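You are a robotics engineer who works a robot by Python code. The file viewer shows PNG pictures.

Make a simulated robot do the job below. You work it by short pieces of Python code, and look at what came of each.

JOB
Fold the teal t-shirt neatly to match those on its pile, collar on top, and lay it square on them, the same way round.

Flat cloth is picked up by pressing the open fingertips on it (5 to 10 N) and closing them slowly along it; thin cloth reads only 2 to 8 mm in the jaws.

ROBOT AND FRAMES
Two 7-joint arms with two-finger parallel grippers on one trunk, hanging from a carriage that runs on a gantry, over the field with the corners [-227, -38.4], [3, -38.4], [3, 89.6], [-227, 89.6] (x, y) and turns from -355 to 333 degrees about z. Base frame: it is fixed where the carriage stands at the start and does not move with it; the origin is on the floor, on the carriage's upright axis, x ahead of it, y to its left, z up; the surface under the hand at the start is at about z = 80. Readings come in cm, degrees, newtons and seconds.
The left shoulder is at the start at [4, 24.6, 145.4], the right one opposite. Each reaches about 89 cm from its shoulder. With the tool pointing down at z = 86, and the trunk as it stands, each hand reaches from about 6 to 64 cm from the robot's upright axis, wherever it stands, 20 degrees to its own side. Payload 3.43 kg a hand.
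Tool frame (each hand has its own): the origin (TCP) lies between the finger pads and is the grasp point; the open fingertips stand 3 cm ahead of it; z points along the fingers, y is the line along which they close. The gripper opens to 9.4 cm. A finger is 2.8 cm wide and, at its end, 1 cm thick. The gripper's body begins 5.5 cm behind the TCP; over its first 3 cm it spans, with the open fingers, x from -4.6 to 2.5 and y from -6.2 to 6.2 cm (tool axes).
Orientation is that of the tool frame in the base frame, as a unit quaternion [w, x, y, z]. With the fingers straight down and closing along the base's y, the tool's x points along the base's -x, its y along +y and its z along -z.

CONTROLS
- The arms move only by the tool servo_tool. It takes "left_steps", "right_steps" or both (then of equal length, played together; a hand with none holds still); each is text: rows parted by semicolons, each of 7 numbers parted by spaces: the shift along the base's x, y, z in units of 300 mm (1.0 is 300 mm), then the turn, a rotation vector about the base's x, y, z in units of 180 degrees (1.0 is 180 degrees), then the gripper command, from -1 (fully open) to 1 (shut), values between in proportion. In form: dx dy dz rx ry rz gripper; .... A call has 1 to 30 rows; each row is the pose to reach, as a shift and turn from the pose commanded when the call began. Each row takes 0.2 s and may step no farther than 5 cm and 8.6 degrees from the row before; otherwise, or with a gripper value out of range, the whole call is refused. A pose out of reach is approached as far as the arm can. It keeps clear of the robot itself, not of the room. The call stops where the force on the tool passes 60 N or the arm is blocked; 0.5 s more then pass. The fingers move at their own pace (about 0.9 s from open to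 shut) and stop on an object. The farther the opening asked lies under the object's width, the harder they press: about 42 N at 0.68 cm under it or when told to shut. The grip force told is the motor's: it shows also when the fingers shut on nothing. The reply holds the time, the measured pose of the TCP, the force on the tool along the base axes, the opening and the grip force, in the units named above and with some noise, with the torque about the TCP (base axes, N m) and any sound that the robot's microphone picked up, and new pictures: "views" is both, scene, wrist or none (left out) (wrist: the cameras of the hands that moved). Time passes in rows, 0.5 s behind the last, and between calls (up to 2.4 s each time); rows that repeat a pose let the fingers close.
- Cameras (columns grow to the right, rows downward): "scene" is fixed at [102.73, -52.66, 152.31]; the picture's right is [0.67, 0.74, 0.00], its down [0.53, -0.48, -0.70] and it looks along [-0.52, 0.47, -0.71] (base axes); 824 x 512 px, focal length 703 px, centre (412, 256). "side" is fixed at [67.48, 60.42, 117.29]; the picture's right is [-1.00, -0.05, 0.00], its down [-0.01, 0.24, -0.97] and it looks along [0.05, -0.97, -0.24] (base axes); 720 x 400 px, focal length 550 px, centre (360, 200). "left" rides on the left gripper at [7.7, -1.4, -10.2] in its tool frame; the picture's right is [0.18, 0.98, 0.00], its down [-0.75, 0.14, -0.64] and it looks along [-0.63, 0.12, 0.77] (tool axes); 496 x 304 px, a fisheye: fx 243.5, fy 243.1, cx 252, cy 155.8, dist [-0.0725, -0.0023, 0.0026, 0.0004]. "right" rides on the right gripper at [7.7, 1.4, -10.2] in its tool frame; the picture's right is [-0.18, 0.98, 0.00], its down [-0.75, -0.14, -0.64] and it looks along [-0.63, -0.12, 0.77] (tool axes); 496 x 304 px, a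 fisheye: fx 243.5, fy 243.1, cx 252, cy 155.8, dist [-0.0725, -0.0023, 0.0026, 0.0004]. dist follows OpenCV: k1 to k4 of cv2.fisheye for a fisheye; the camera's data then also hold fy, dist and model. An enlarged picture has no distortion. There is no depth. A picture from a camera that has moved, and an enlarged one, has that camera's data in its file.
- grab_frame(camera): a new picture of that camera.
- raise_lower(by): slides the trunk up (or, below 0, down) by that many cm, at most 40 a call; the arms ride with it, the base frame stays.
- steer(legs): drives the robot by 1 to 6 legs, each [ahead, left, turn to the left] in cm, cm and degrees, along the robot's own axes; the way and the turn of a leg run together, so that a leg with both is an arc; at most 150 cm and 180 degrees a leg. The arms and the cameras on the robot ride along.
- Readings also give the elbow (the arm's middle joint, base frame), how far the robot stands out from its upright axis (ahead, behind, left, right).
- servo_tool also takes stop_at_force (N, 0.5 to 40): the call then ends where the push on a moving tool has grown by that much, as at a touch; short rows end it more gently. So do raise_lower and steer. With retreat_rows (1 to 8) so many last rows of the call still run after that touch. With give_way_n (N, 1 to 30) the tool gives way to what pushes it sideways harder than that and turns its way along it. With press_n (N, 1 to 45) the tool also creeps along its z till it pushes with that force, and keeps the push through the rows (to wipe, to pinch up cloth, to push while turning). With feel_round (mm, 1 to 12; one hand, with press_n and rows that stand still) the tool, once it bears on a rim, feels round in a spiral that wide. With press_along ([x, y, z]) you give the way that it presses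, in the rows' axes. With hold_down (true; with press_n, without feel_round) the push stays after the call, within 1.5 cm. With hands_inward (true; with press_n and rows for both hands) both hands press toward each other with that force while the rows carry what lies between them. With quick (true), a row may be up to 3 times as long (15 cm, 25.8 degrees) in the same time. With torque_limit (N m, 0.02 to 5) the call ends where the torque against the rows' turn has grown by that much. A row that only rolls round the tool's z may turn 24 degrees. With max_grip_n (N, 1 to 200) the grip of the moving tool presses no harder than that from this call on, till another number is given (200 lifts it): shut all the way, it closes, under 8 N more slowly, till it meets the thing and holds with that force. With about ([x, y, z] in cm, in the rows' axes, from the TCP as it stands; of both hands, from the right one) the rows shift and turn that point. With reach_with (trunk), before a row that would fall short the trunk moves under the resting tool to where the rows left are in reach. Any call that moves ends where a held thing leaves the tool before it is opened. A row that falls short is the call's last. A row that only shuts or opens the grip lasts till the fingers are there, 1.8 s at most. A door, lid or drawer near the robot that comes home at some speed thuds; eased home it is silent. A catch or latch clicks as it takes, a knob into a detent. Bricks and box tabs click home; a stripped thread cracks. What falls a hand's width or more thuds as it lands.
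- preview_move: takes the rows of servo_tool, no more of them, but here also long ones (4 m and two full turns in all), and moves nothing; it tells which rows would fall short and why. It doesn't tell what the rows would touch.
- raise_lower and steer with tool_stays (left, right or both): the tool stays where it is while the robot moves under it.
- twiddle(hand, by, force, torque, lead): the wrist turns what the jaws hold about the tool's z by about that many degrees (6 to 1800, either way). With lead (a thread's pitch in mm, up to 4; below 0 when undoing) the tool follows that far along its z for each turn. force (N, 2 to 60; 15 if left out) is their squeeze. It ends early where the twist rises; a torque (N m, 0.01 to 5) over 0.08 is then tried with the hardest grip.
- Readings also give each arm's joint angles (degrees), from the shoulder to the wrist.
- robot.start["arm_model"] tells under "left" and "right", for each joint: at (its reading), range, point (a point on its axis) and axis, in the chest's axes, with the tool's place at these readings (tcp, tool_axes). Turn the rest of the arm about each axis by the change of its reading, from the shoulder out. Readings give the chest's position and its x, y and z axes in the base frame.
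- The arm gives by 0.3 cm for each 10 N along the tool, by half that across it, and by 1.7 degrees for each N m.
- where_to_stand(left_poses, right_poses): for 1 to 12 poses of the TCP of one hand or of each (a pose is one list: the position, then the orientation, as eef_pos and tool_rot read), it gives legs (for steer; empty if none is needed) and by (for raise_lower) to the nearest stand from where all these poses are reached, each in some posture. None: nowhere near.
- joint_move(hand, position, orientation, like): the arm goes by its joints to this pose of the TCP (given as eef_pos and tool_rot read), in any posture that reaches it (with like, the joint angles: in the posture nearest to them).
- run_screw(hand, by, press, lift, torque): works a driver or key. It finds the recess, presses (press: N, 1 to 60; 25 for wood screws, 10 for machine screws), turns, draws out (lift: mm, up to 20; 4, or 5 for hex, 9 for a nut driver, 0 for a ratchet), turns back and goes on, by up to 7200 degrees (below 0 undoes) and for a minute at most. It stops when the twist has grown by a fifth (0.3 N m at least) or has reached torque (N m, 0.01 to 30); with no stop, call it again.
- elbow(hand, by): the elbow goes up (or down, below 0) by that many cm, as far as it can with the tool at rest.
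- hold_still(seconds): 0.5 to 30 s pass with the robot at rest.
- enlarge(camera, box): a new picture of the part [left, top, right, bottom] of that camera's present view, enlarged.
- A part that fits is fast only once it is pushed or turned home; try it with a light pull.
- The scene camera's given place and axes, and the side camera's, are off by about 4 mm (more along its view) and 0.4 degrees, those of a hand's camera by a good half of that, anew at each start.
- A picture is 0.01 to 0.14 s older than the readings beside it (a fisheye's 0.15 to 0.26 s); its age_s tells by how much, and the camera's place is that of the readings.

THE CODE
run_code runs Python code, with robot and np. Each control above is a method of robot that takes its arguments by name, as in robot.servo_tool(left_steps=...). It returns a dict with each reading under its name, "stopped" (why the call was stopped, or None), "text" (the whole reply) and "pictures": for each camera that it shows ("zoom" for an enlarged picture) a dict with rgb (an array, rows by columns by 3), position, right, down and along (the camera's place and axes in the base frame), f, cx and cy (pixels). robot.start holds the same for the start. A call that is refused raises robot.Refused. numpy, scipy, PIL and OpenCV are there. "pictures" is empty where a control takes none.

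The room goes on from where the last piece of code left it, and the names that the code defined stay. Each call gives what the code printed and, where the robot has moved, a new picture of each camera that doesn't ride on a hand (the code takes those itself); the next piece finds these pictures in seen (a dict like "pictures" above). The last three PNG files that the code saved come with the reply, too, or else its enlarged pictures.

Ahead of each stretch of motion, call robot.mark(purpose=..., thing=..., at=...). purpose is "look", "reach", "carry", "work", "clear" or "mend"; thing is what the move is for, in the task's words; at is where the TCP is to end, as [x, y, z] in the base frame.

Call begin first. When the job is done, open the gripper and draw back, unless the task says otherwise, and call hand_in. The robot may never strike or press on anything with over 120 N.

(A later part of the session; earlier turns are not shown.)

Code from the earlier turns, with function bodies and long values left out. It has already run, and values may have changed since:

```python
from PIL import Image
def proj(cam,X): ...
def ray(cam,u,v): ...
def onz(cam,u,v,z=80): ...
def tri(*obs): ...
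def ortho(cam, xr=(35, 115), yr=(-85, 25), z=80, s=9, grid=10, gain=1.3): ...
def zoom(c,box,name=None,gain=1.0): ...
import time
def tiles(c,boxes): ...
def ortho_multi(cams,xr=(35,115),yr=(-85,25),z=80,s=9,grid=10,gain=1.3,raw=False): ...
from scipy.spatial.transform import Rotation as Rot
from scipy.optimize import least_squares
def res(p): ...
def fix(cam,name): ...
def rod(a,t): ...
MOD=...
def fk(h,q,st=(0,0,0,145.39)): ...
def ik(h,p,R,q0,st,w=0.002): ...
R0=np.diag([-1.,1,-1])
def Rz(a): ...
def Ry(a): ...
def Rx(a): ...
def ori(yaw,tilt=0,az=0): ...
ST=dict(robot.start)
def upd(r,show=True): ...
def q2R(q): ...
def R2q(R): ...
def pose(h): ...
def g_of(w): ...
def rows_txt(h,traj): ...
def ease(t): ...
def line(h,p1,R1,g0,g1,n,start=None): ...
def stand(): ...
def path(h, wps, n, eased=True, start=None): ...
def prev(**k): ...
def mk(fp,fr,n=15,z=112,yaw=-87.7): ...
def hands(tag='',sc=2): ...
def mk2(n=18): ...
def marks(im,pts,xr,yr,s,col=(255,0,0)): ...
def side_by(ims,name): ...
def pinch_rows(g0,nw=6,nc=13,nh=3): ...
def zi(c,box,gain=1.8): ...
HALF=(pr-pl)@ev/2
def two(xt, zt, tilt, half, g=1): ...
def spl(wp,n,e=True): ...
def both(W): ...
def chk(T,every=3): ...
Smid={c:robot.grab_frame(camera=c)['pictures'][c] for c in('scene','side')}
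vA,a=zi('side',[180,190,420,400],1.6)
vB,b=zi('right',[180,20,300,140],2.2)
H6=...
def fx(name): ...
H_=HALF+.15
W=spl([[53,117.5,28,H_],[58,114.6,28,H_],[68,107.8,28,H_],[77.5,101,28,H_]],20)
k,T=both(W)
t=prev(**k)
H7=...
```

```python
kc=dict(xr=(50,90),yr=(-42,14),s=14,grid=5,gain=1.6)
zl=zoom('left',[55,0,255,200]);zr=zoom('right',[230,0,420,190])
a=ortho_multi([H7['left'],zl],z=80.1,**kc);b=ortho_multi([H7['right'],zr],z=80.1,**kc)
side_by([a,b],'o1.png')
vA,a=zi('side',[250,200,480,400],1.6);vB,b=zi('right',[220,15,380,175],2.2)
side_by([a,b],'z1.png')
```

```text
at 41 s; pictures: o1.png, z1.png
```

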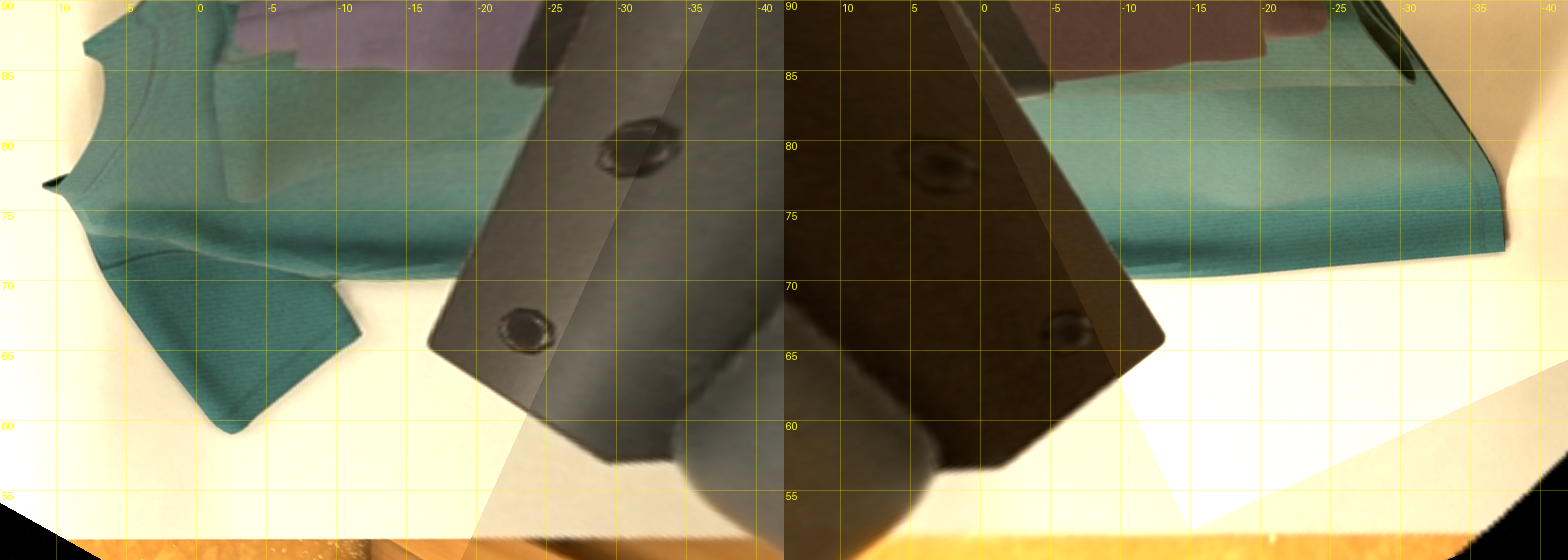

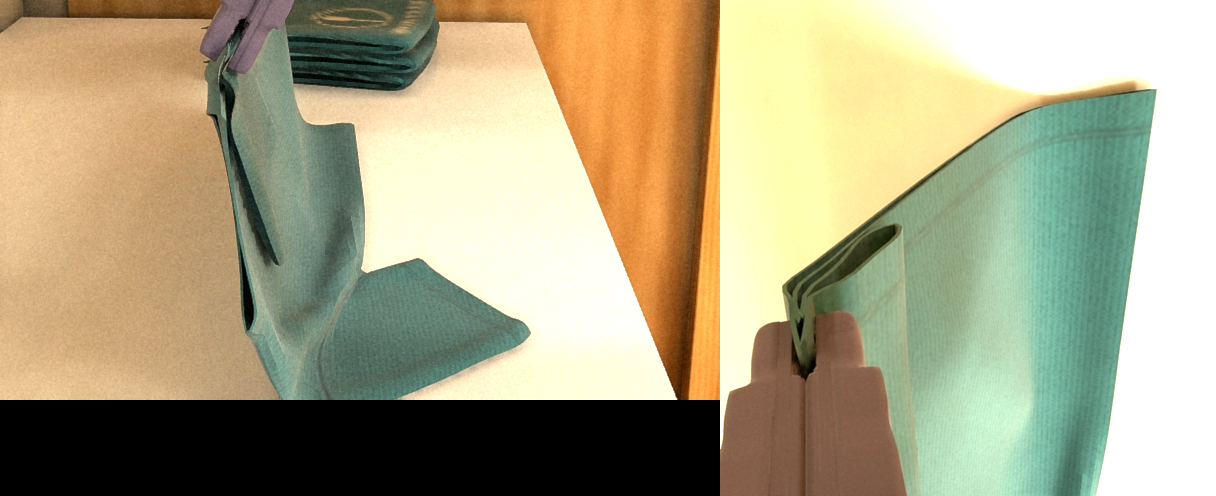

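```python
def two(xt,zt,tilt,half,az,ym,g=1):
    out={};a=np.radians(az);ev_=np.array([np.sin(a),-np.cos(a),0])
    for h,sg,yaw in(('left',-1,-90),('right',1,90)):
        R=ori(yaw,tilt,az);T=np.array([xt,ym,zt])+ev_*sg*half
        out[h]=(T-3*R[:,2],R,g)
    return out
pl,Rl=pose('left');pr,Rr=pose('right');tm=(pl+3*Rl[:,2]+pr+3*Rr[:,2])/2;print(tm)
def ymid(x): return -15.35+(x-58.8)*np.tan(np.radians(4.0))
print(ymid(77.5))
W=spl([[tm[0],tm[2],28,H_,2.6,tm[1]],[78,98.9,29,H_,4.0,-14.3],[76,96.4,31,H_,4.7,-14.3],[72,92.8,35,H_,4.9,-14.5],[68.2,89.0,39,H_,4.9,ymid(68.2)]],20)
k,T=both(W);t=prev(**k);print(t);chk(T,5)
if 'every row' in t:
    robot.mark(purpose='work',thing='fold the sides of the teal t-shirt under',at=[61,-36.9,83.5])
    r=upd(robot.servo_tool(**k))
    H8=hands()
    vA,a=zi('side',[250,230,480,400],1.6);vB,b=zi('right',[150,15,370,200],2.2);vC,c=zi('left',[130,0,350,190],2)
    side_by([a,b,c],'z1.png')
```

```text
[ 77.5 -14.5 101. ]
-14.042368616656354
every row is in reach
left 5 [ 74.6   7.1 100.7] [ 37.9   6.  -13.4  57.4 -12.9 -64.2 -62.1] 0.0 0.0 [ 29.7  12.4 118.3]
left 10 [70.6  7.  97.1] [ 28.1   8.8 -16.9  67.3  -9.1 -60.6 -60.3] 0.0 0.0 [ 25.   13.9 114.9]
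left 15 [66.8  6.7 93.6] [ 20.1  12.  -21.4  73.6  -3.4 -55.  -59.3] 0.0 0.0 [ 20.8  15.5 112.8]
left 20 [64.5  6.6 91.3] [ 16.   13.7 -24.4  75.5   1.  -50.6 -59.2] 0.0 0.0 [ 18.5  16.4 112. ]
right 5 [ 77.8 -35.9 100.7] [ 44.9  -0.3  -4.4  43.7  -5.9 -58.8 -84.4] 0.0 0.0 [ 32.6 -39.2 121.3]
right 10 [ 74.2 -36.   97.1] [ 34.    0.7  -4.9  55.2  -6.1 -55.9 -84.2] 0.0 0.0 [ 28.  -39.7 116.8]
right 15 [ 70.4 -36.2  93.6] [ 24.5   1.6  -5.5  63.3  -5.4 -50.7 -84.1] 0.0 0.0 [ 23.3 -40.3 113.6]
right 20 [ 68.2 -36.3  91.3] [ 19.4   2.2  -6.   66.1  -4.6 -46.1 -84.2] 0.0 0.0 [ 20.7 -40.6 112.2]
t 48.3 stopped: None
  left [64.5, 6.57, 91.31] [0.225, 0.637, 0.696, 0.244] F [0.2, 1.8, -1.5] w 0.45 gf 41.6 q [15.8, 13.5, -24.8, 75.9, 1.3, -50.9, -59.2]
  right [68.2, -36.29, 91.37] [-0.243, 0.694, -0.64, 0.224] F [0.3, 0.5, -0.2] w 0.42 gf 41.7 q [18.8, 2.2, -5.5, 67.2, -4.4, -47.0, -84.4]
  base [2.51, -14.96, -0.1] chest [2.84, -14.78, 143.11]
   ["left joints allow a turn about the tool's z of: [240.0, -80.0]", "right joints allow a turn about the tool's z of: [50.0, -220.0]", 'stops so far: 2']
at 49 s; pictures: scene, side, hands.png, z1.png
```

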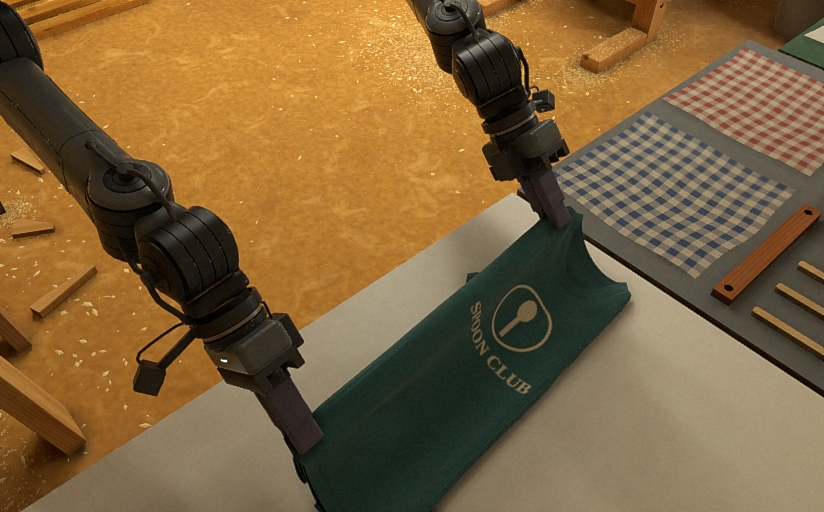

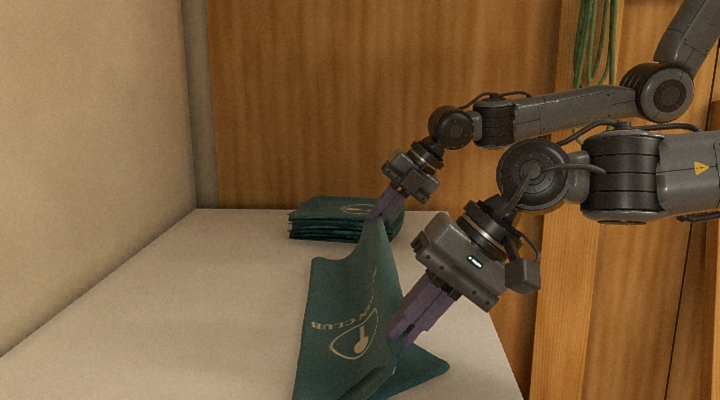

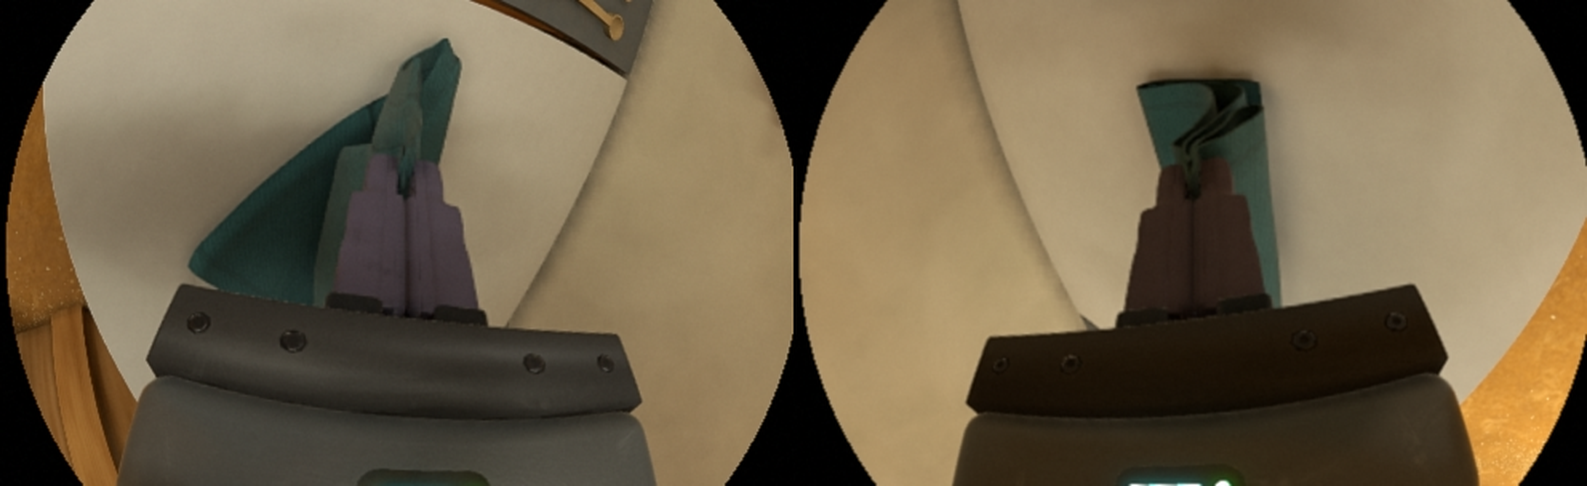

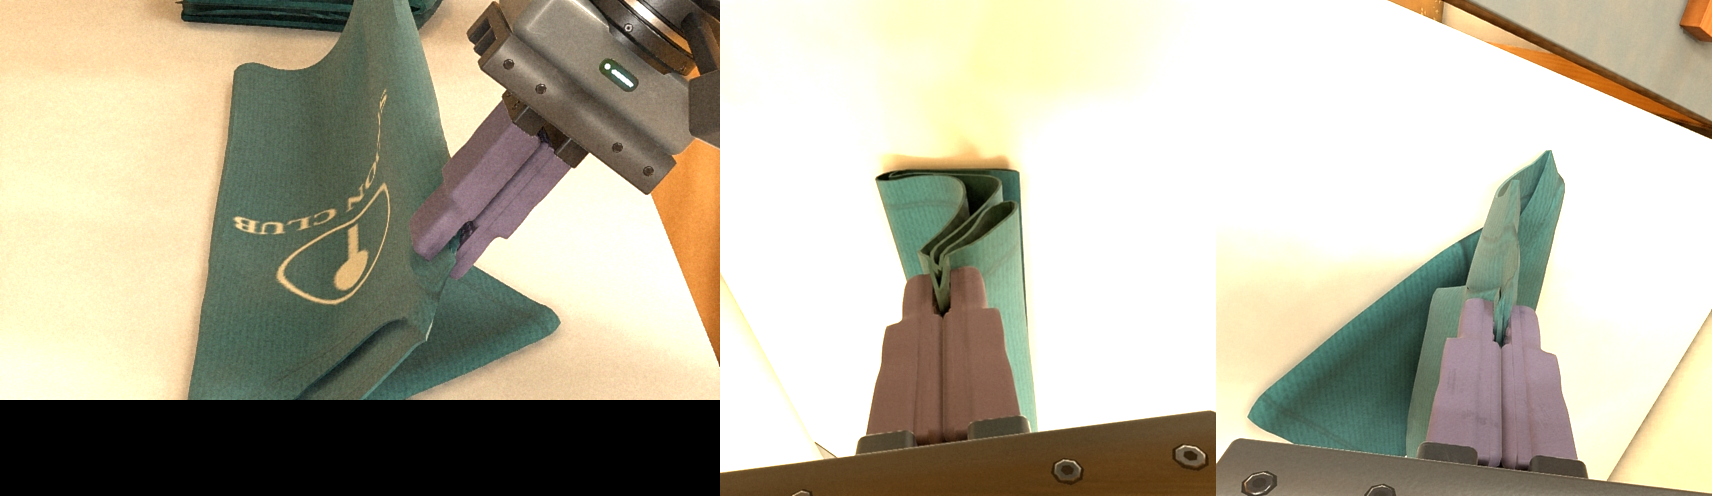

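```python
kc=dict(xr=(50,90),yr=(-42,14),s=14,grid=5,gain=1.6)
a=ortho_multi([H8['left'],vC],z=80.4,**kc);b=ortho_multi([H8['right'],vB],z=80.4,**kc)
side_by([a,b],'o1.png')
a=ortho_multi([fx('scene')],z=80.6,**kc);b=ortho_multi([fx('side'),fix(vA,'side')],z=80.6,**kc)
side_by([a,b],'o2.png')
print(onz(vB,877-720,179,80.5),onz(vB,1019-720,171,80.1))
def ony(cam,u,v,y):
    d=ray(cam,u,v);return cam['position']+d*(y-cam['position'][1])/d[1]
for uv in [(877,179),(930,176),(958,178),(968,195),(960,220),(921,250),(1001,185),(1016,204),(935,262)]: print(uv,ony(vB,uv[0]-720,uv[1],-37.8))
```

```text
[ 82.1 -36.1  80.5] [ 72.2 -37.4  80.1]
(877, 179) [ 77.9 -37.8  84.1]
(930, 176) [ 75.5 -37.8  82.9]
(958, 178) [ 73.9 -37.8  82.7]
(968, 195) [ 72.3 -37.8  84.2]
(960, 220) [ 71.1 -37.8  86.3]
(921, 250) [ 71.  -37.8  88.8]
(1001, 185) [ 71.5 -37.8  82.8]
(1016, 204) [ 69.9 -37.8  84.3]
(935, 262) [ 70.  -37.8  89.3]
at 49 s; pictures: o1.png, o2.png
```

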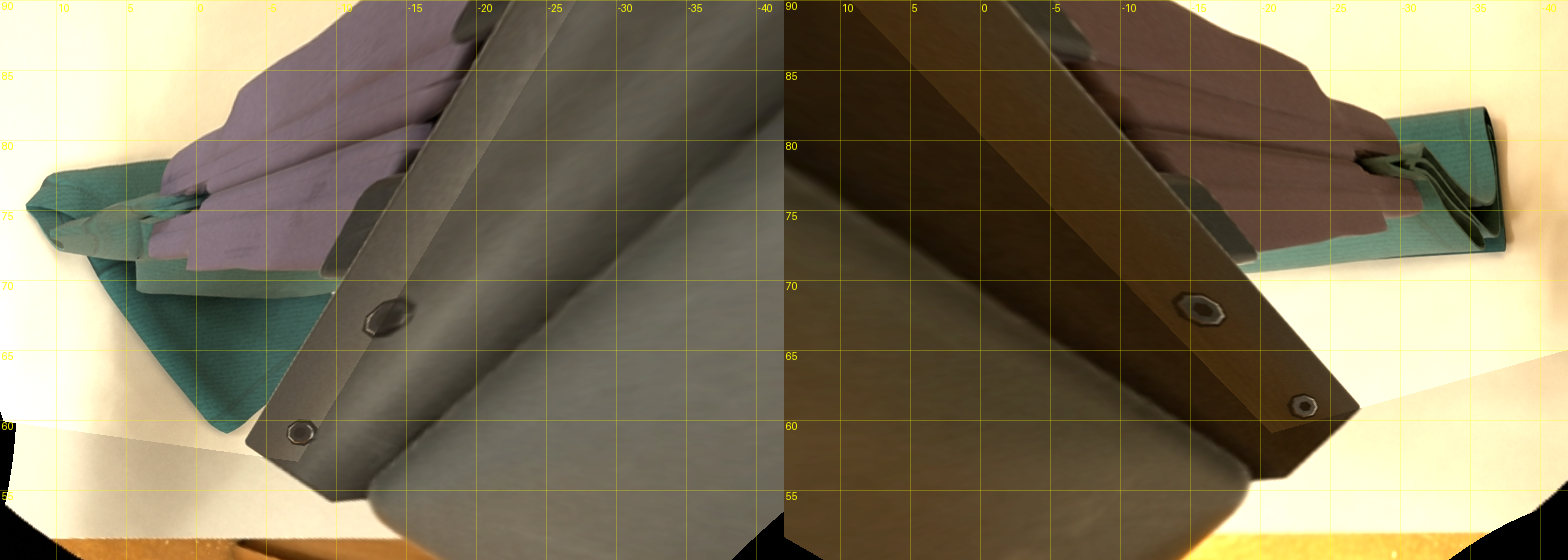

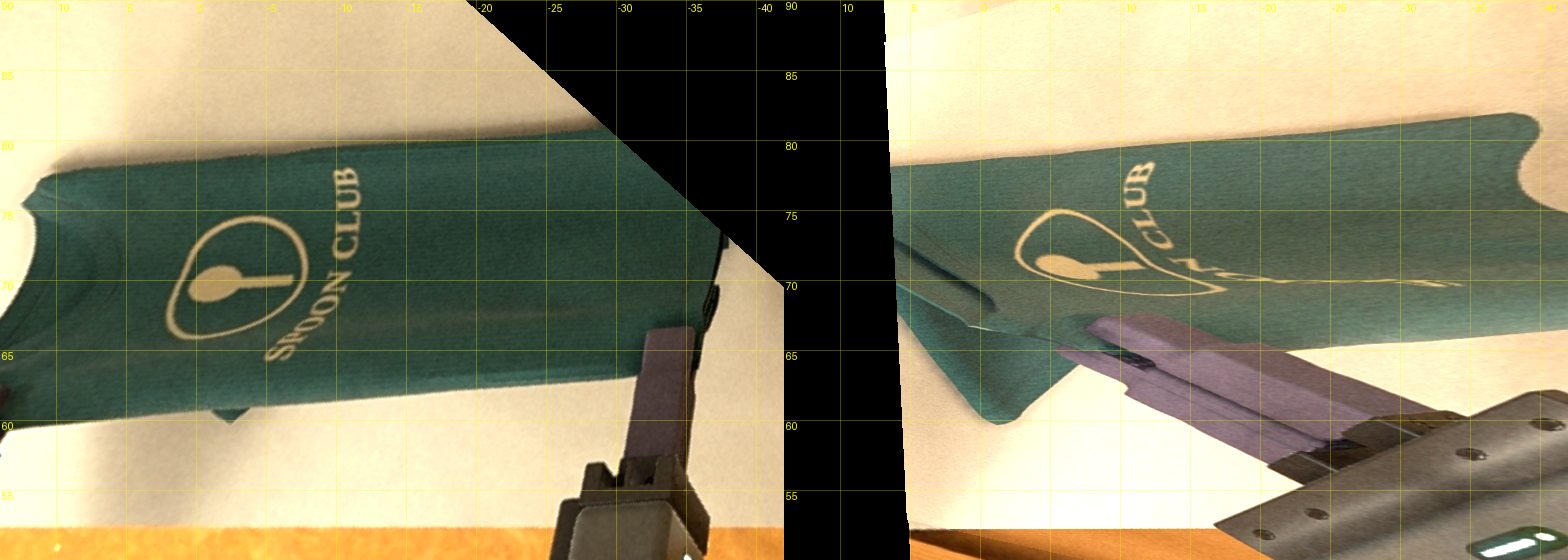

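```python
W=spl([[68.2,89.0,39,H_,4.9,ymid(68.2)],[66.7,86.0,43,H_,5.0,ymid(66.7)],[64.0,83.2,48,H_,5.1,ymid(64)],[61.8,81.7,50,H_,5.1,ymid(61.8)]],14)
k,T=both(W);t=prev(**k);print(t);chk(T,5)
if 'every row' in t:
    r=upd(robot.servo_tool(**k))
    H9=hands()
    vA,a=zi('side',[250,230,480,400],1.6);vB,b=zi('right',[150,15,370,200],2.2);vC,c=zi('left',[130,0,350,190],2)
    side_by([a,b,c],'z1.png')
    sc=fix(robot.grab_frame(camera='scene')['pictures']['scene'],'scene')
    a=ortho_multi([sc],z=80.8,**kc);b=ortho_multi([fix(robot.grab_frame(camera='side')['pictures']['side'],'side'),fix(vA,'side')],z=80.8,**kc)
    side_by([a,b],'o2.png')
```

```text
every row is in reach
left 5 [62.9  6.5 88.4] [ 13.3  14.5 -28.1  73.6   7.  -42.8 -59.6] 0.0 0.0 [ 16.9  16.7 111.5]
left 10 [59.6  6.3 85. ] [  8.5  15.1 -32.4  72.3  15.6 -32.5 -60.5] 0.0 0.0 [ 14.1  16.9 110.7]
left 14 [57.6  6.1 83.6] [  5.9  15.4 -33.8  72.3  18.8 -28.8 -60.7] 0.0 0.0 [ 12.6  16.9 110.4]
right 5 [ 66.7 -36.4  88.4] [ 16.1   2.3  -6.3  64.6  -3.4 -37.5 -85. ] 0.0 0.0 [ 18.9 -40.6 111.4]
right 10 [ 63.4 -36.7  85. ] [ 10.1   2.8  -6.6  64.7  -2.2 -26.1 -85.6] 0.0 0.0 [ 15.5 -40.9 110.3]
right 14 [ 61.4 -36.8  83.6] [  6.9   3.   -6.7  65.6  -1.7 -22.1 -85.7] 0.0 0.0 [ 13.6 -41.  109.9]
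t 54.0 stopped: None
  left [57.67, 6.16, 83.63] [0.285, 0.614, 0.666, 0.313] F [0.0, 1.3, -1.2] w 0.45 gf 42.0 q [6.1, 15.9, -35.2, 72.7, 19.3, -29.1, -60.2]
  right [61.37, -36.85, 83.6] [-0.311, 0.668, -0.612, 0.287] F [0.4, 0.5, -0.5] w 0.42 gf 42.1 q [5.9, 3.3, -6.5, 66.8, -1.6, -22.2, -85.8]
  base [2.51, -14.96, -0.1] chest [2.85, -14.78, 143.05]
   ["left joints allow a turn about the tool's z of: [220.0, -100.0]", "right joints allow a turn about the tool's z of: [50.0, -210.0]", 'stops so far: 2']
at 55 s; pictures: scene, side, hands.png, z1.png, o2.png
```

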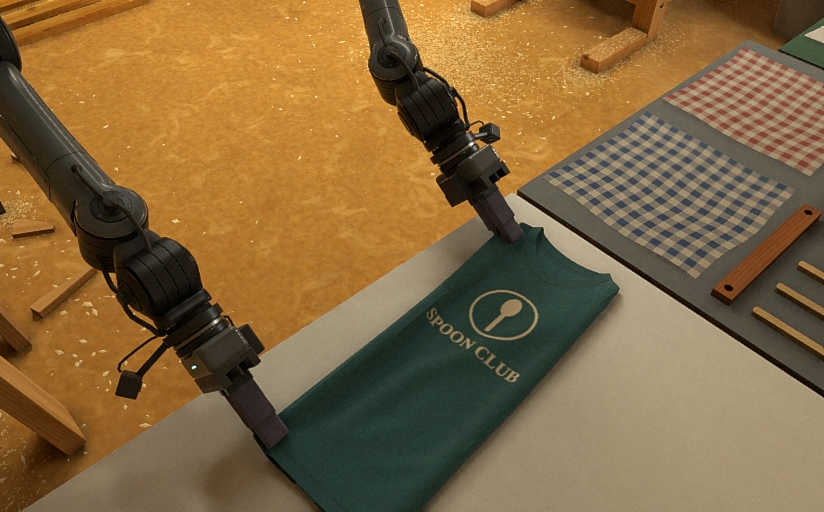

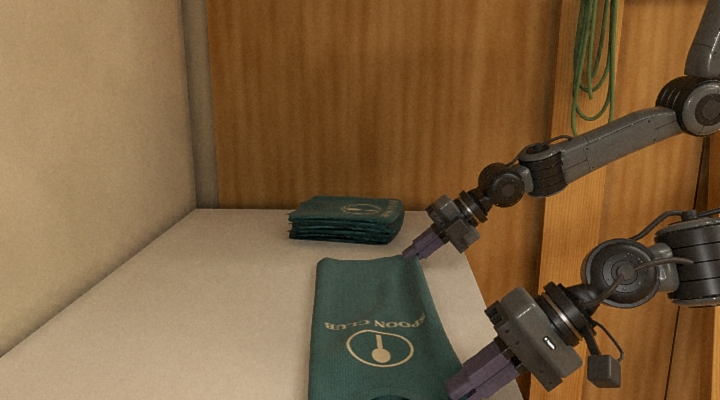

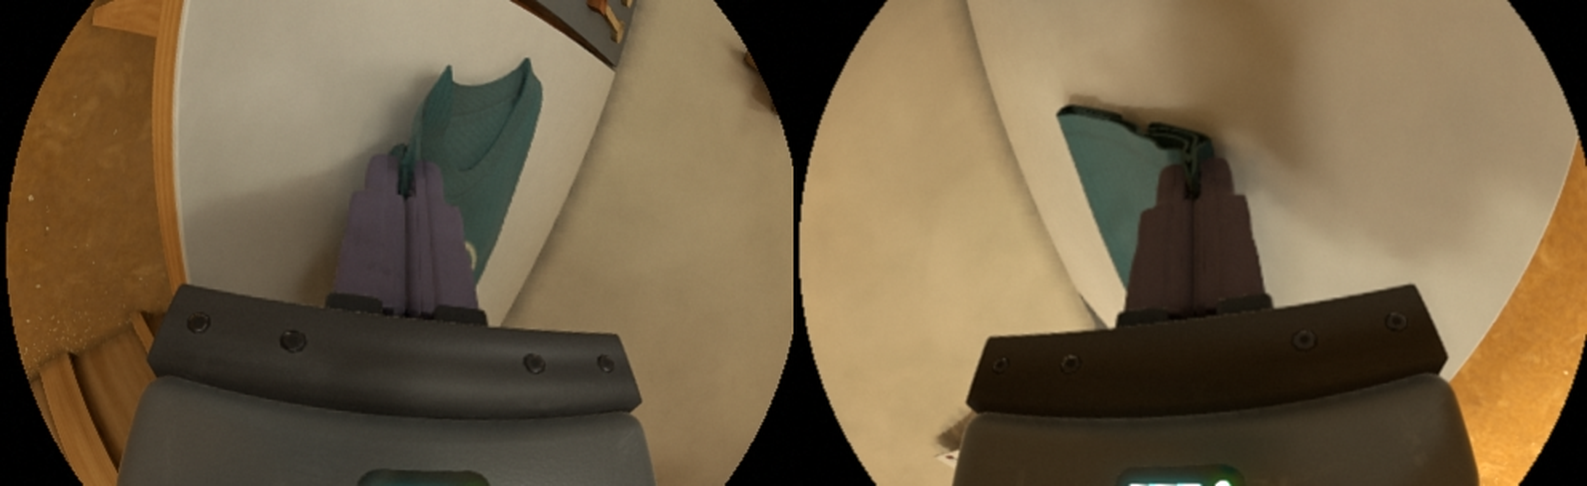

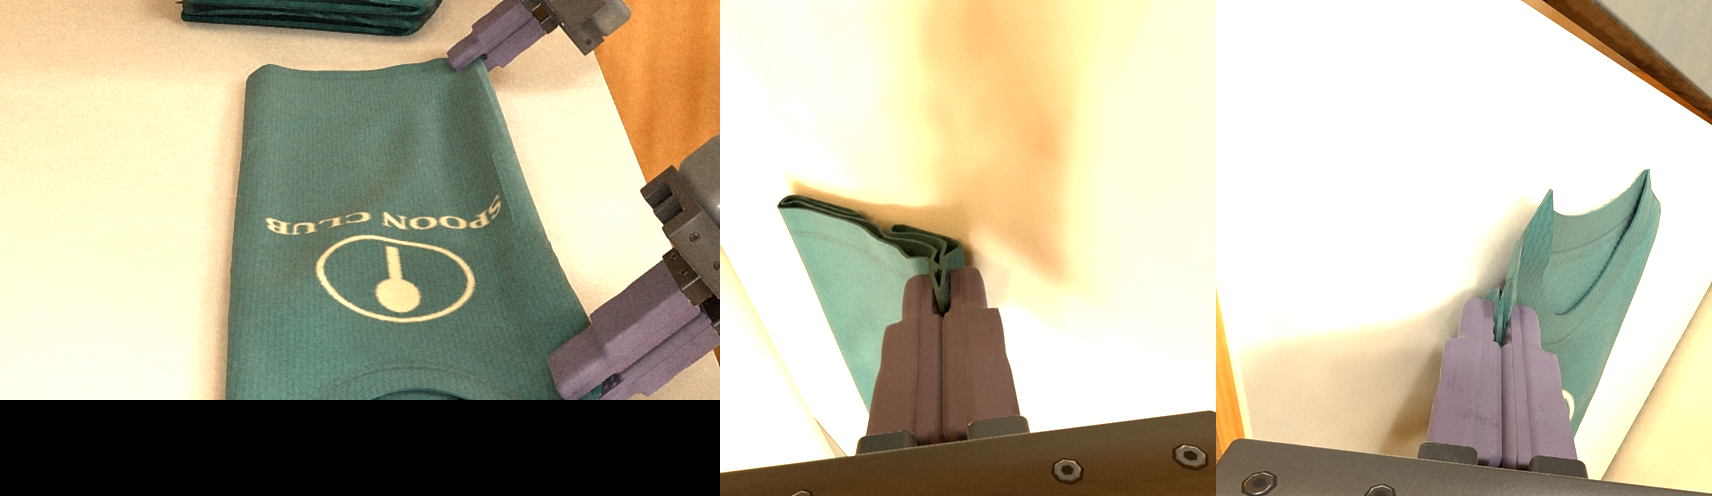

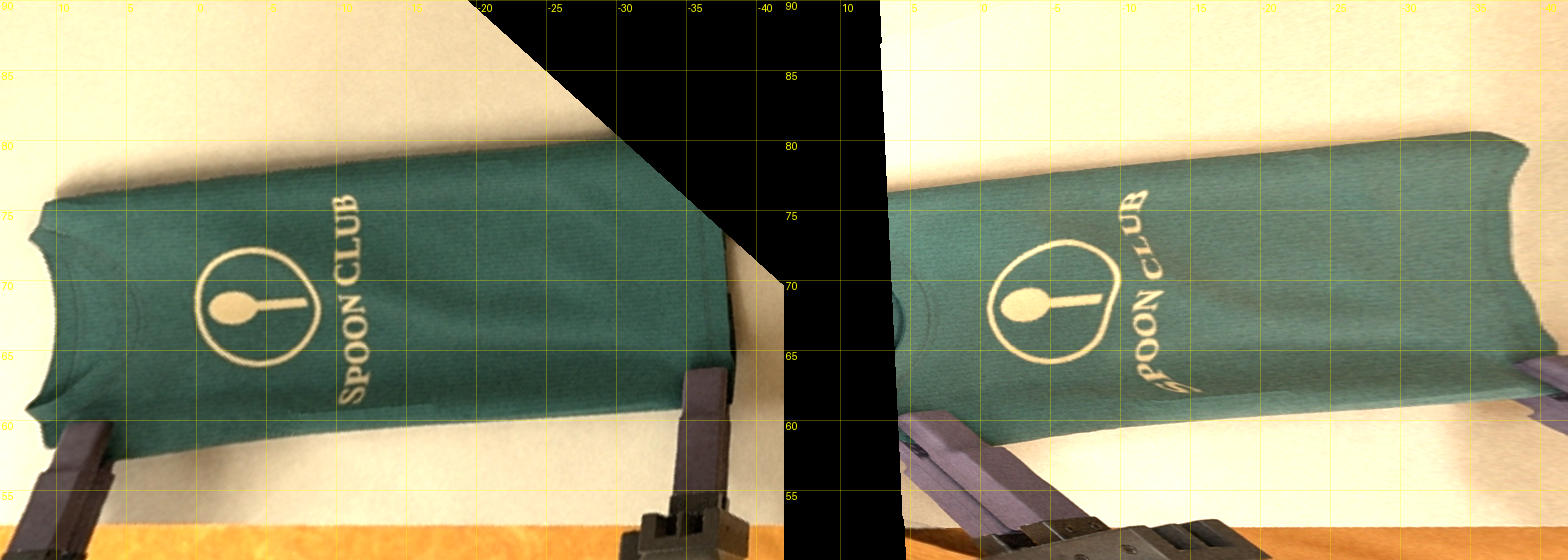

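```python
def segd(a,b,c,d):
    t=np.linspace(0,1,15);A=a+np.outer(t,b-a);B=c+np.outer(t,d-c)
    return np.linalg.norm(A[:,None]-B[None],axis=2).min()
def caps(h,q,st):
    p,R,P_=fk(h,q,st);x,y,z=R.T;sg=-1 if h=='left' else 1
    return dict(up=(P_[1],P_[3],5.5),fore=(P_[3],P_[4],5.0),l5=(P_[4],P_[5],5.2),wr=(P_[5],p-12*z,4.2),
      body=(p-8.5*z-4*y-0.5*x,p-8.5*z+4*y-0.5*x,3.8),cam=(p-11*z+8.3*x+sg*1.4*y,p-13*z+3*x,2.2),fing=(p-5*z,p+2*z,1.6))
def clear(ql,qr,st):
    A=caps('left',ql,st);B=caps('right',qr,st)
    return sorted((round(segd(a[0],a[1],b[0],b[1])-a[2]-b[2],1),i,j) for i,a in A.items() for j,b in B.items())[:3]
A2=5.3
def pair(c,az,tilt,half,leanL,leanR,g=1):
    # c: midpoint of fingertips; az: direction of the collar; tilt about the line between the hands (fingers toward collar)
    out={};F=Rz(az)@Ry(-tilt)
    for h,sg,ln in(('left',1,leanL),('right',-1,leanR)):
        R=F@Rz(-90)@Ry(-ln)@R0;T=np.array(c,float)+Rz(az)@np.array([0,sg*half,0])
        out[h]=(T-3*R[:,2],R,g)
    return out
qL0=np.array([55,-3,0,45,0,-80,0.]);qR0=np.array([60,-3,0,30,0,-90,0.])
for st in [(2.7,-38.3,40,118),(2.7,-38.3,45,118),(2.7,-38.3,50,120),(2.7,-35,45,120),(2.7,-33,40,120)]:
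  for lL,lR in[(20,0),(25,5),(30,8)]:
    T=pair([69.6,-12.6,80.5],90+A2,0,7.8,lL,lR)
    ql,e1,_=ik('left',*T['left'][:2],qL0,st);qr,e2,_=ik('right',*T['right'][:2],qR0,st)
    print(st,lL,lR,ql,round(e1,1),qr,round(e2,1),clear(ql,qr,st))
print('pile')
PA=-7.8;pe=np.array([np.cos(np.radians(PA)),np.sin(np.radians(PA)),0]);PC=np.array([77.2,-58.6,0])
for st in [(2.7,-38.3,-12,118),(2.7,-38.3,-15,118)]:
  for lL,lR in[(25,5)]:
   for s,z,tl_ in[(14,108,72),(13,108,65),(3,98,62),(-9.5,86.8,62)]:
    T=pair(PC+s*pe+[0,0,z],PA,tl_,7.8,lL,lR)
    ql,e1,_=ik('left',*T['left'][:2],np.array([70,-15,0,30,0,-30,-90.]),st);qr,e2,_=ik('right',*T['right'][:2],np.array([70,0,0,30,0,-30,90.]),st)
    print(st,s,ql,round(e1,1),qr,round(e2,1),clear(ql,qr,st)[0],fk('right',qr,st)[2][3])
```

```text
(2.7, -38.3, 40, 118) 20 0 [ 60.5 -22.  -39.6  32.8 -50.5 -61.5  59.1] 0.1 [ 72.1   2.4   0.8  10.3   0.1 -80.6  32.1] 1.1 [(np.float64(3.2), 'l5', 'fore'), (np.float64(4.2), 'body', 'cam'), (np.float64(4.2), 'wr', 'fore')]
(2.7, -38.3, 40, 118) 25 5 [ 43.8 -22.  -31.3  52.6 -21.3 -74.   25.8] 0.0 [ 71.7   1.8  -2.2  10.6   0.9 -78.   32.9] 0.1 [(np.float64(3.5), 'l5', 'fore'), (np.float64(4.5), 'wr', 'fore'), (np.float64(4.8), 'body', 'cam')]
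(2.7, -38.3, 40, 118) 30 8 [ 37.1 -22.  -32.1  60.   -5.5 -72.2  10.1] 0.0 [ 64.1   0.1  -2.9  24.7  15.4 -82.1  20.7] 0.0 [(np.float64(2.2), 'l5', 'fore'), (np.float64(3.2), 'wr', 'fore'), (np.float64(4.9), 'body', 'fore')]
(2.7, -38.3, 45, 118) 20 0 [ 62.9 -22.  -53.4  35.4 -55.6 -49.6  70.6] 1.8 [ 66.8   6.    3.3  19.9  12.1 -86.8  20.8] 0.0 [(np.float64(3.8), 'l5', 'fore'), (np.float64(4.8), 'wr', 'fore'), (np.float64(6.4), 'body', 'fore')]
(2.7, -38.3, 45, 118) 25 5 [ 61.8 -22.  -54.3  36.3 -51.4 -49.4  68.2] 0.7 [ 58.6   5.2  -0.1  35.   18.  -89.6  17.4] 0.0 [(np.float64(1.7), 'l5', 'fore'), (np.float64(2.6), 'wr', 'fore'), (np.float64(3.6), 'body', 'fore')]
(2.7, -38.3, 45, 118) 30 8 [ 48.  -22.  -41.3  48.3 -31.4 -63.3  40.5] 0.0 [ 55.3   5.3  -2.1  40.9  19.5 -89.7  17.3] 0.0 [(np.float64(1.4), 'l5', 'fore'), (np.float64(2.2), 'wr', 'fore'), (np.float64(2.9), 'body', 'fore')]
(2.7, -38.3, 50, 120) 20 0 [ 61.5 -22.  -63.6  39.4 -52.5 -42.3  73.4] 3.6 [ 56.7   9.9   5.7  34.7  17.6 -92.1  15.7] 0.0 [(np.float64(4.7), 'l5', 'fore'), (np.float64(5.6), 'body', 'fore'), (np.float64(5.6), 'wr', 'fore')]
(2.7, -38.3, 50, 120) 25 5 [ 60.4 -22.  -64.1  40.  -48.3 -42.4  70.9] 2.5 [ 51.2   9.6   3.   44.4  19.6 -92.2  15.9] 0.0 [(np.float64(3.5), 'l5', 'fore'), (np.float64(3.8), 'body', 'fore'), (np.float64(4.2), 'wr', 'fore')]
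(2.7, -38.3, 50, 120) 30 8 [ 59.5 -22.  -65.3  40.4 -43.8 -41.8  68.7] 1.3 [ 48.5   9.7   1.4  48.9  20.5 -91.6  16.3] 0.0 [(np.float64(2.8), 'l5', 'fore'), (np.float64(2.9), 'body', 'fore'), (np.float64(3.4), 'wr', 'fore')]
(2.7, -35, 45, 120) 20 0 [ 60.2 -22.  -58.8  38.9 -53.6 -48.3  74.4] 2.3 [ 57.3   7.2   4.   34.2  16.3 -91.9  15.1] 0.0 [(np.float64(2.9), 'l5', 'fore'), (np.float64(3.9), 'wr', 'fore'), (np.float64(4.8), 'body', 'fore')]
(2.7, -35, 45, 120) 25 5 [ 59.  -22.  -59.5  39.9 -49.  -48.7  71.5] 1.2 [ 51.6   7.1   1.3  44.2  18.3 -92.   15.2] 0.0 [(np.float64(1.6), 'l5', 'fore'), (np.float64(2.4), 'wr', 'fore'), (np.float64(3.0), 'body', 'fore')]
(2.7, -35, 45, 120) 30 8 [ 55.2 -22.  -56.8  42.2 -41.4 -52.   63.2] 0.0 [ 48.9   7.2  -0.4  48.9  19.2 -91.4  15.6] 0.0 [(np.float64(0.8), 'l5', 'fore'), (np.float64(1.6), 'wr', 'fore'), (np.float64(2.2), 'body', 'fore')]
(2.7, -33, 40, 120) 20 0 [ 58.7 -22.  -51.5  37.5 -53.1 -55.7  71.8] 1.0 [ 61.8   3.9   2.6  26.3  13.7 -88.1  16.4] 0.0 [(np.float64(1.5), 'l5', 'fore'), (np.float64(2.5), 'wr', 'fore'), (np.float64(5.1), 'body', 'fore')]
(2.7, -33, 40, 120) 25 5 [ 49.9 -22.  -44.2  45.3 -38.  -65.1  53.2] 0.0 [ 54.8   3.6  -0.5  39.   16.9 -89.6  15.2] 0.0 [(np.float64(-0.1), 'l5', 'fore'), (np.float64(0.9), 'wr', 'fore'), (np.float64(3.0), 'body', 'fore')]
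(2.7, -33, 40, 120) 30 8 [ 37.8 -22.  -40.9  57.2 -11.3 -69.2  24.2] 0.0 [ 51.7   3.8  -2.3  44.4  18.  -89.3  15.4] 0.0 [(np.float64(0.5), 'l5', 'fore'), (np.float64(1.4), 'wr', 'fore'), (np.float64(2.6), 'body', 'fore')]
pile
(2.7, -38.3, -12, 118) 14 [ 66.9 -11.6   5.7  37.7 -11.8 -32.8 -89. ] 0.0 [ 68.  -11.   -9.5  36.6  15.1 -33.5  89.1] 0.0 (np.float64(4.8), 'body', 'cam') [ 34.1 -63.  108.4]
(2.7, -38.3, -12, 118) 13 [ 68.2 -12.6   7.7  39.1 -11.1 -42.  -87.9] 0.0 [ 69.8 -10.6 -10.5  37.3  14.7 -43.2  89.5] 0.0 (np.float64(4.8), 'body', 'cam') [ 34.4 -63.3 109.4]
(2.7, -38.3, -12, 118) 3 [ 40.3 -16.8   3.3  73.7 -11.3 -52.4 -88.3] 0.0 [ 42.9  -4.8 -19.1  73.4  20.9 -55.2  87.4] 0.0 (np.float64(4.8), 'body', 'cam') [ 26.9 -64.7  95.4]
(2.7, -38.3, -12, 118) -9.5 [ 12.9 -14.1  -6.6  95.3 -10.4 -47.2 -86.6] 0.0 [ 17.2  -0.  -24.2  96.2  29.3 -50.5  82.4] 0.0 (np.float64(4.8), 'body', 'cam') [ 14.2 -64.6  86.5]
(2.7, -38.3, -15, 118) 14 [ 63.   -9.5   6.8  45.6 -12.3 -36.6 -88.7] 0.0 [ 73.9 -14.6  -9.1  24.9  13.9 -28.1  90.9] 0.0 (np.float64(4.8), 'body', 'cam') [ 33.7 -62.8 111.9]
(2.7, -38.3, -15, 118) 13 [ 64.5 -10.7   8.9  46.7 -11.4 -45.7 -87.9] 0.0 [ 75.4 -14.3  -9.9  26.1  13.4 -37.9  91.2] 0.0 (np.float64(4.8), 'body', 'cam') [ 33.8 -62.9 112.7]
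(2.7, -38.3, -15, 118) 3 [ 38.7 -15.4   5.6  77.5 -11.5 -54.1 -88.6] 0.0 [ 44.8  -7.9 -20.2  69.4  20.  -53.3  87.6] 0.0 (np.float64(4.8), 'body', 'cam') [ 26.4 -64.2  96.4]
(2.7, -38.3, -15, 118) -9.5 [ 11.4 -13.6  -3.7  98.  -10.7 -47.9 -86.9] 0.0 [ 19.   -1.5 -26.6  93.4  28.  -49.9  83.5] 0.0 (np.float64(4.8), 'body', 'cam') [ 14.  -64.4  86.9]
at 55 s; pictures: none, as the robot has not moved
```

```python
from scipy.optimize import minimize
def segd(a,b,c,d):
    u=b-a;v=d-c;w=a-c;A=u@u;B=u@v;C=v@v;D=u@w;E=v@w;den=A*C-B*B
    s=np.clip((B*E-C*D)/den,0,1) if den>1e-9 else 0.
    t=np.clip((B*s+E)/C,0,1);s=np.clip((B*t-D)/A,0,1)
    return float(np.linalg.norm(w+s*u-t*v))
def cl_all(ql,qr,st):
    A=caps('left',ql,st);B=caps('right',qr,st)
    return np.array([segd(A[i][0],A[i][1],B[j][0],B[j][1])-A[i][2]-B[j][2] for i in('fore','l5','wr','body','cam') for j in('fore','l5','wr','body','cam')])
def solve(x0,maxL,maxR,flip=False):
    def unp(x): return x[:7],x[7:14],(2.7,x[14],x[15],x[16]),x[17],x[18]
    def f(x):
        ql,qr,st,lL,lR=unp(x);T=pair([69.6,-12.6,80.5],90+A2,0,7.8,lL,lR);r=[]
        for h,q in(('left',ql),('right',qr)):
            a,b,_=fk(h,q,st);Rt=T[h][1]@(Rz(180) if flip and h=='left' else np.eye(3))
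            r+=list((a-T[h][0])*10)+list(Rot.from_matrix(b@Rt.T).as_rotvec()*250)
        r+=list(np.maximum(0,8-cl_all(ql,qr,st)));r+=[0.02*lL,0.05*lR];r+=list(0.003*(x-x0))
        return np.array(r)
    rg=MOD['left']['rg'];lo=rg[:,0]+8;hi=rg[:,1]-8;lo[3]=22;lo[5]=-98
    L=np.r_[lo,lo,-38.3,0,105,5,0];U=np.r_[hi,hi,20,70,150,maxL,maxR]
    s=least_squares(f,np.clip(x0,L+.01,U-.01),bounds=(L,U),max_nfev=60)
    ql,qr,st,lL,lR=unp(s.x);print(np.array(st),round(lL),round(lR),ql,qr,'err',np.abs(s.fun[:12]).max().round(2),clear(ql,qr,st)[:2]);return s.x
t0=time.time()
x1=solve(np.r_[[40,-10,-25,55,0,-70,0],[60,0,0,30,0,-85,30],-35,35,120,28,8],30,12)
x2=solve(np.r_[[40,-10,-25,55,0,-70,0],[60,0,0,30,0,-85,30],-35,35,125,35,15],40,22)
x3=solve(np.r_[[40,-10,-25,55,0,-70,0],[90,30,-110,35,-65,20,120],-25,35,130,25,15],30,22)
x4=solve(np.r_[[40,-10,-25,55,0,-70,0],[60,0,0,30,0,-85,30],-20,25,120,20,3],22,8)
print(time.time()-t0)
```

```text
[  2.7 -34.2  40.2 114.6] 30 2 [ 71.1 -15.  -74.3  50.2 -60.2 -37.5 100.2] [ 68.5   9.3   2.   22.  -41.2 -88.9  66.7] err 0.28 [(6.7, 'body', 'cam'), (6.8, 'l5', 'fore')]
[  2.7 -31.6  39.5 121.1] 36 1 [ 41.8 -14.6 -54.   60.3 -22.8 -60.3  48.3] [ 63.1   9.9  -0.   22.  -34.1 -83.   59.3] err 0.01 [(8.0, 'body', 'cam'), (8.0, 'l5', 'fore')]
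[  2.7 -23.1  31.  119.4] 30 6 [ 57.1 -15.  -65.8  55.6 -53.1 -57.1  95.5] [  90.9    9.4 -139.    32.8  -55.4   34.7  152.4] err 0.53 [(5.7, 'body', 'cam'), (6.7, 'l5', 'fore')]
[  2.7 -31.6  33.8 112.4] 22 5 [ 82.1 -15.  -84.   46.8 -70.6 -22.1 117.1] [ 70.8   4.9  -2.7  22.  -44.1 -87.2  69.1] err 1.23 [(4.3, 'body', 'cam'), (4.8, 'l5', 'fore')]
5.565609931945801
at 55 s; pictures: none, as the robot has not moved
```

```python
def stand():
    c=ST['chest position'];a=ST['chest axes'][0];return (c[0],c[1],ST['robot x, y, heading'][2],c[2])
gw=g_of(2.2)
Wa=[[61.55,81.6,50,H_,5.2,ymid(61.55),1],[61.2,81.55,50,H_,5.35,ymid(61.2),1],[60.95,81.5,50,H_,5.45,ymid(60.95),1]]
k,T=both(Wa)
robot.mark(purpose='work',thing='lay the near fold of the teal t-shirt',at=[60.7,-36.9,83.5])
r=upd(robot.servo_tool(**k),False);print(r['stopped'])
x0=60.95
Wb=[[x0,81.6,50,H_,5.45,ymid(x0),0.8],[x0,81.9,50,H_,5.45,ymid(x0),gw],[x0,82.0,50,H_,5.45,ymid(x0),gw],[x0-.1,82.0,50,H_,5.45,ymid(x0),gw],[x0-.3,82.0,50,H_,5.45,ymid(x0),gw]]
for x,z,tl_,g in[(60,82.1,50,gw),(58.9,82.3,50,gw),(57.6,82.7,50,gw),(56.2,83.6,49,gw),(55.2,85.3,47,0.4),(54.8,87.8,44,0.2),(55,90.5,41,0),(55.5,93,38,-0.2),(56,94.5,36,-0.3)]:
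    Wb.append([x,z,tl_,H_,5.45,ymid(x),g])
k,T=both(Wb);t=prev(**k);print(t)
if 'every row' in t:
    robot.mark(purpose='clear',thing='teal t-shirt, sides folded',at=[56,-37,97])
    r=upd(robot.servo_tool(**k))
    H10=hands()
    def tops(z=80.8,kc=kc,name='o2.png'):
        sc=[fix(c,'scene') for c in [robot.grab_frame(camera='scene')['pictures']['scene']]+tiles('scene',[[380,200,680,390],[250,320,560,512]])]
        sd=[fix(c,'side') for c in [robot.grab_frame(camera='side')['pictures']['side']]+tiles('side',[[260,240,520,400]])]
        side_by([ortho_multi(sc,z=z,**kc),ortho_multi(sd,z=z,**kc)],name)
    tops()
```

```text
None
every row is in reach
t 59.1 stopped: None
  left [52.15, 5.68, 96.95] [0.205, 0.64, 0.704, 0.229] F [-0.8, 2.8, -2.5] w 6.15 gf 0.1 q [-2.2, 19.2, -24.7, 107.7, 10.6, -67.3, -64.7]
  right [56.32, -37.16, 96.91] [-0.23, 0.704, -0.64, 0.207] F [1.0, -0.7, -0.9] w 6.12 gf 0.0 q [-1.2, 2.9, -1.5, 101.4, -10.7, -63.6, -81.6]
  base [2.51, -14.96, -0.1] chest [2.84, -14.78, 143.04]
   ["left joints allow a turn about the tool's z of: [250.0, -80.0]", "right joints allow a turn about the tool's z of: [40.0, -220.0]", 'stops so far: 2']
at 59 s; pictures: scene, side, hands.png, o2.png
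```

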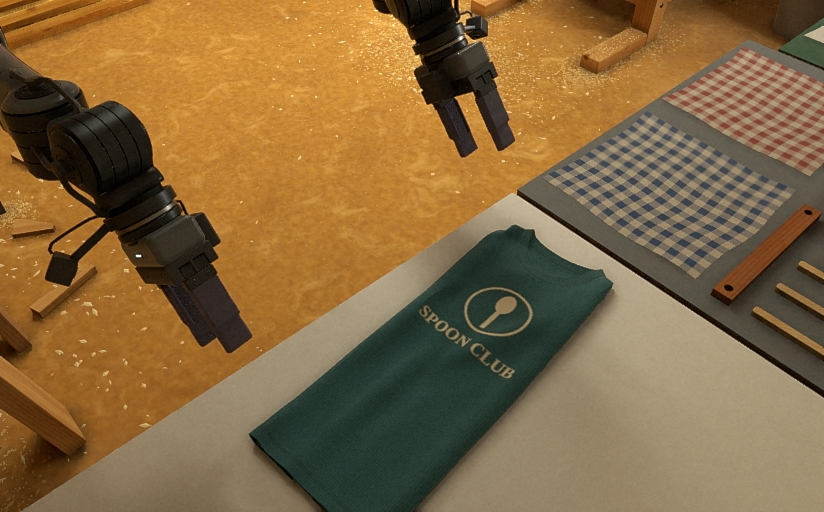

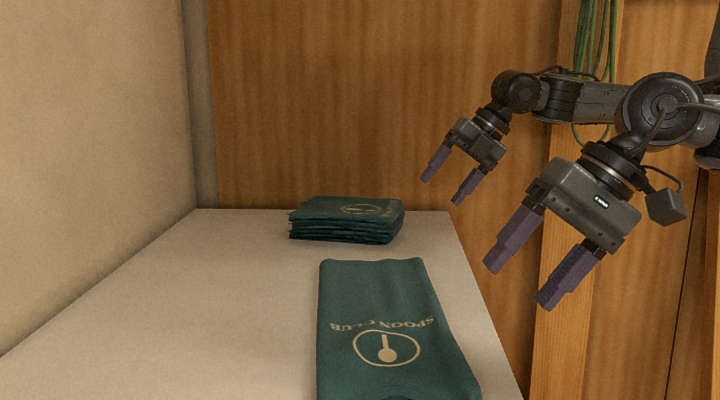

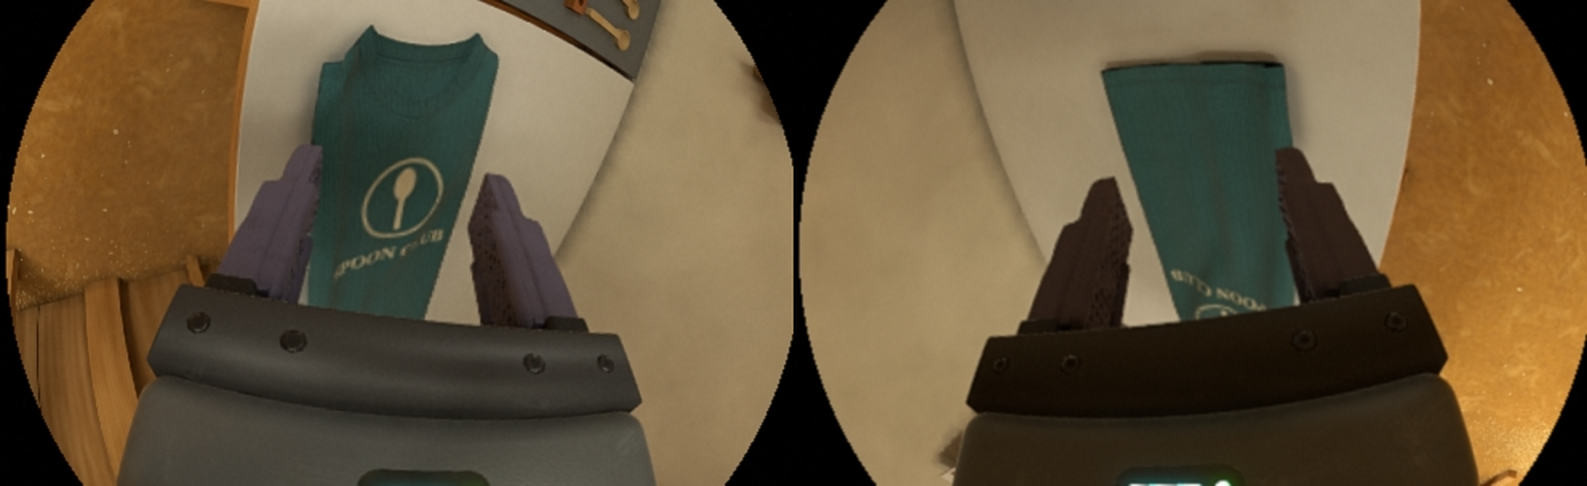

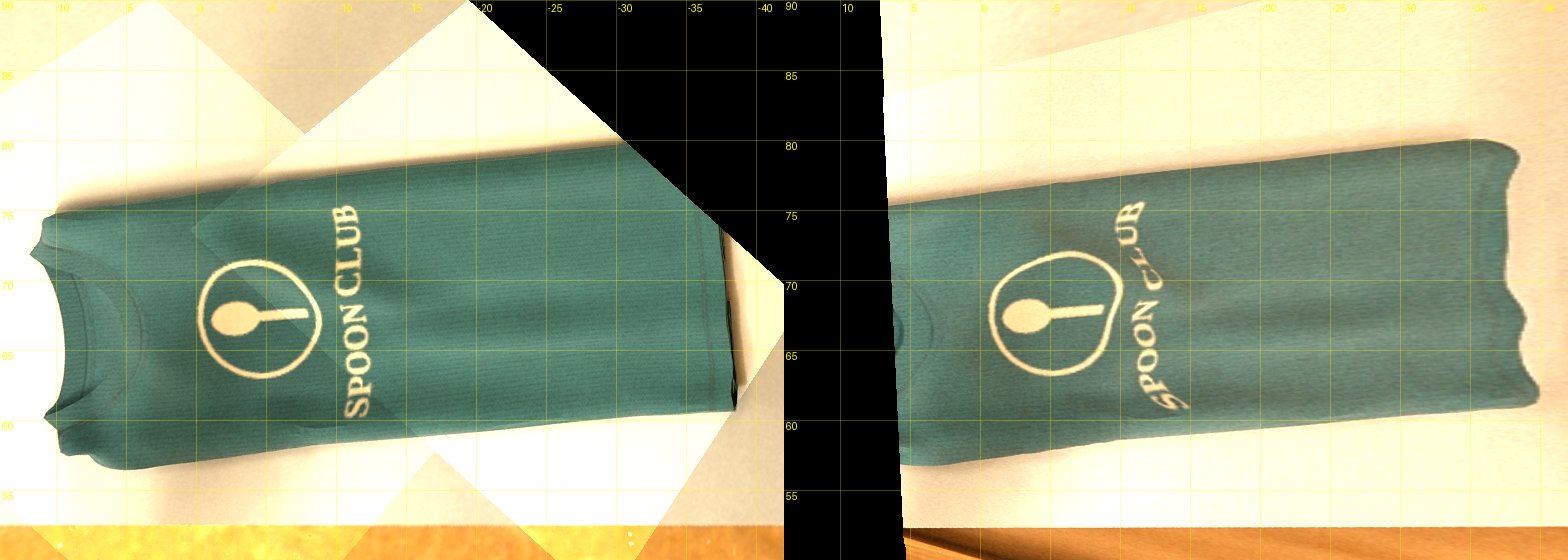

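```python
vB,b=zi('right',[180,10,330,160],2.0);vC,c=zi('left',[180,0,330,150],1.8);vD,d=zi('scene',[230,380,430,512],2)
side_by([c,b,d],'z1.png')
kd=dict(xr=(52,84),yr=(-42,14),s=14,grid=5,gain=1.6)
side_by([ortho_multi([H10['left'],zoom('left',[170,60,340,230]),vC],z=80.9,**kd),ortho_multi([H10['right'],zoom('right',[170,60,340,230]),vB],z=80.9,**kd)],'o1.png')
```

```text
at 59 s; pictures: z1.png, o1.png
```

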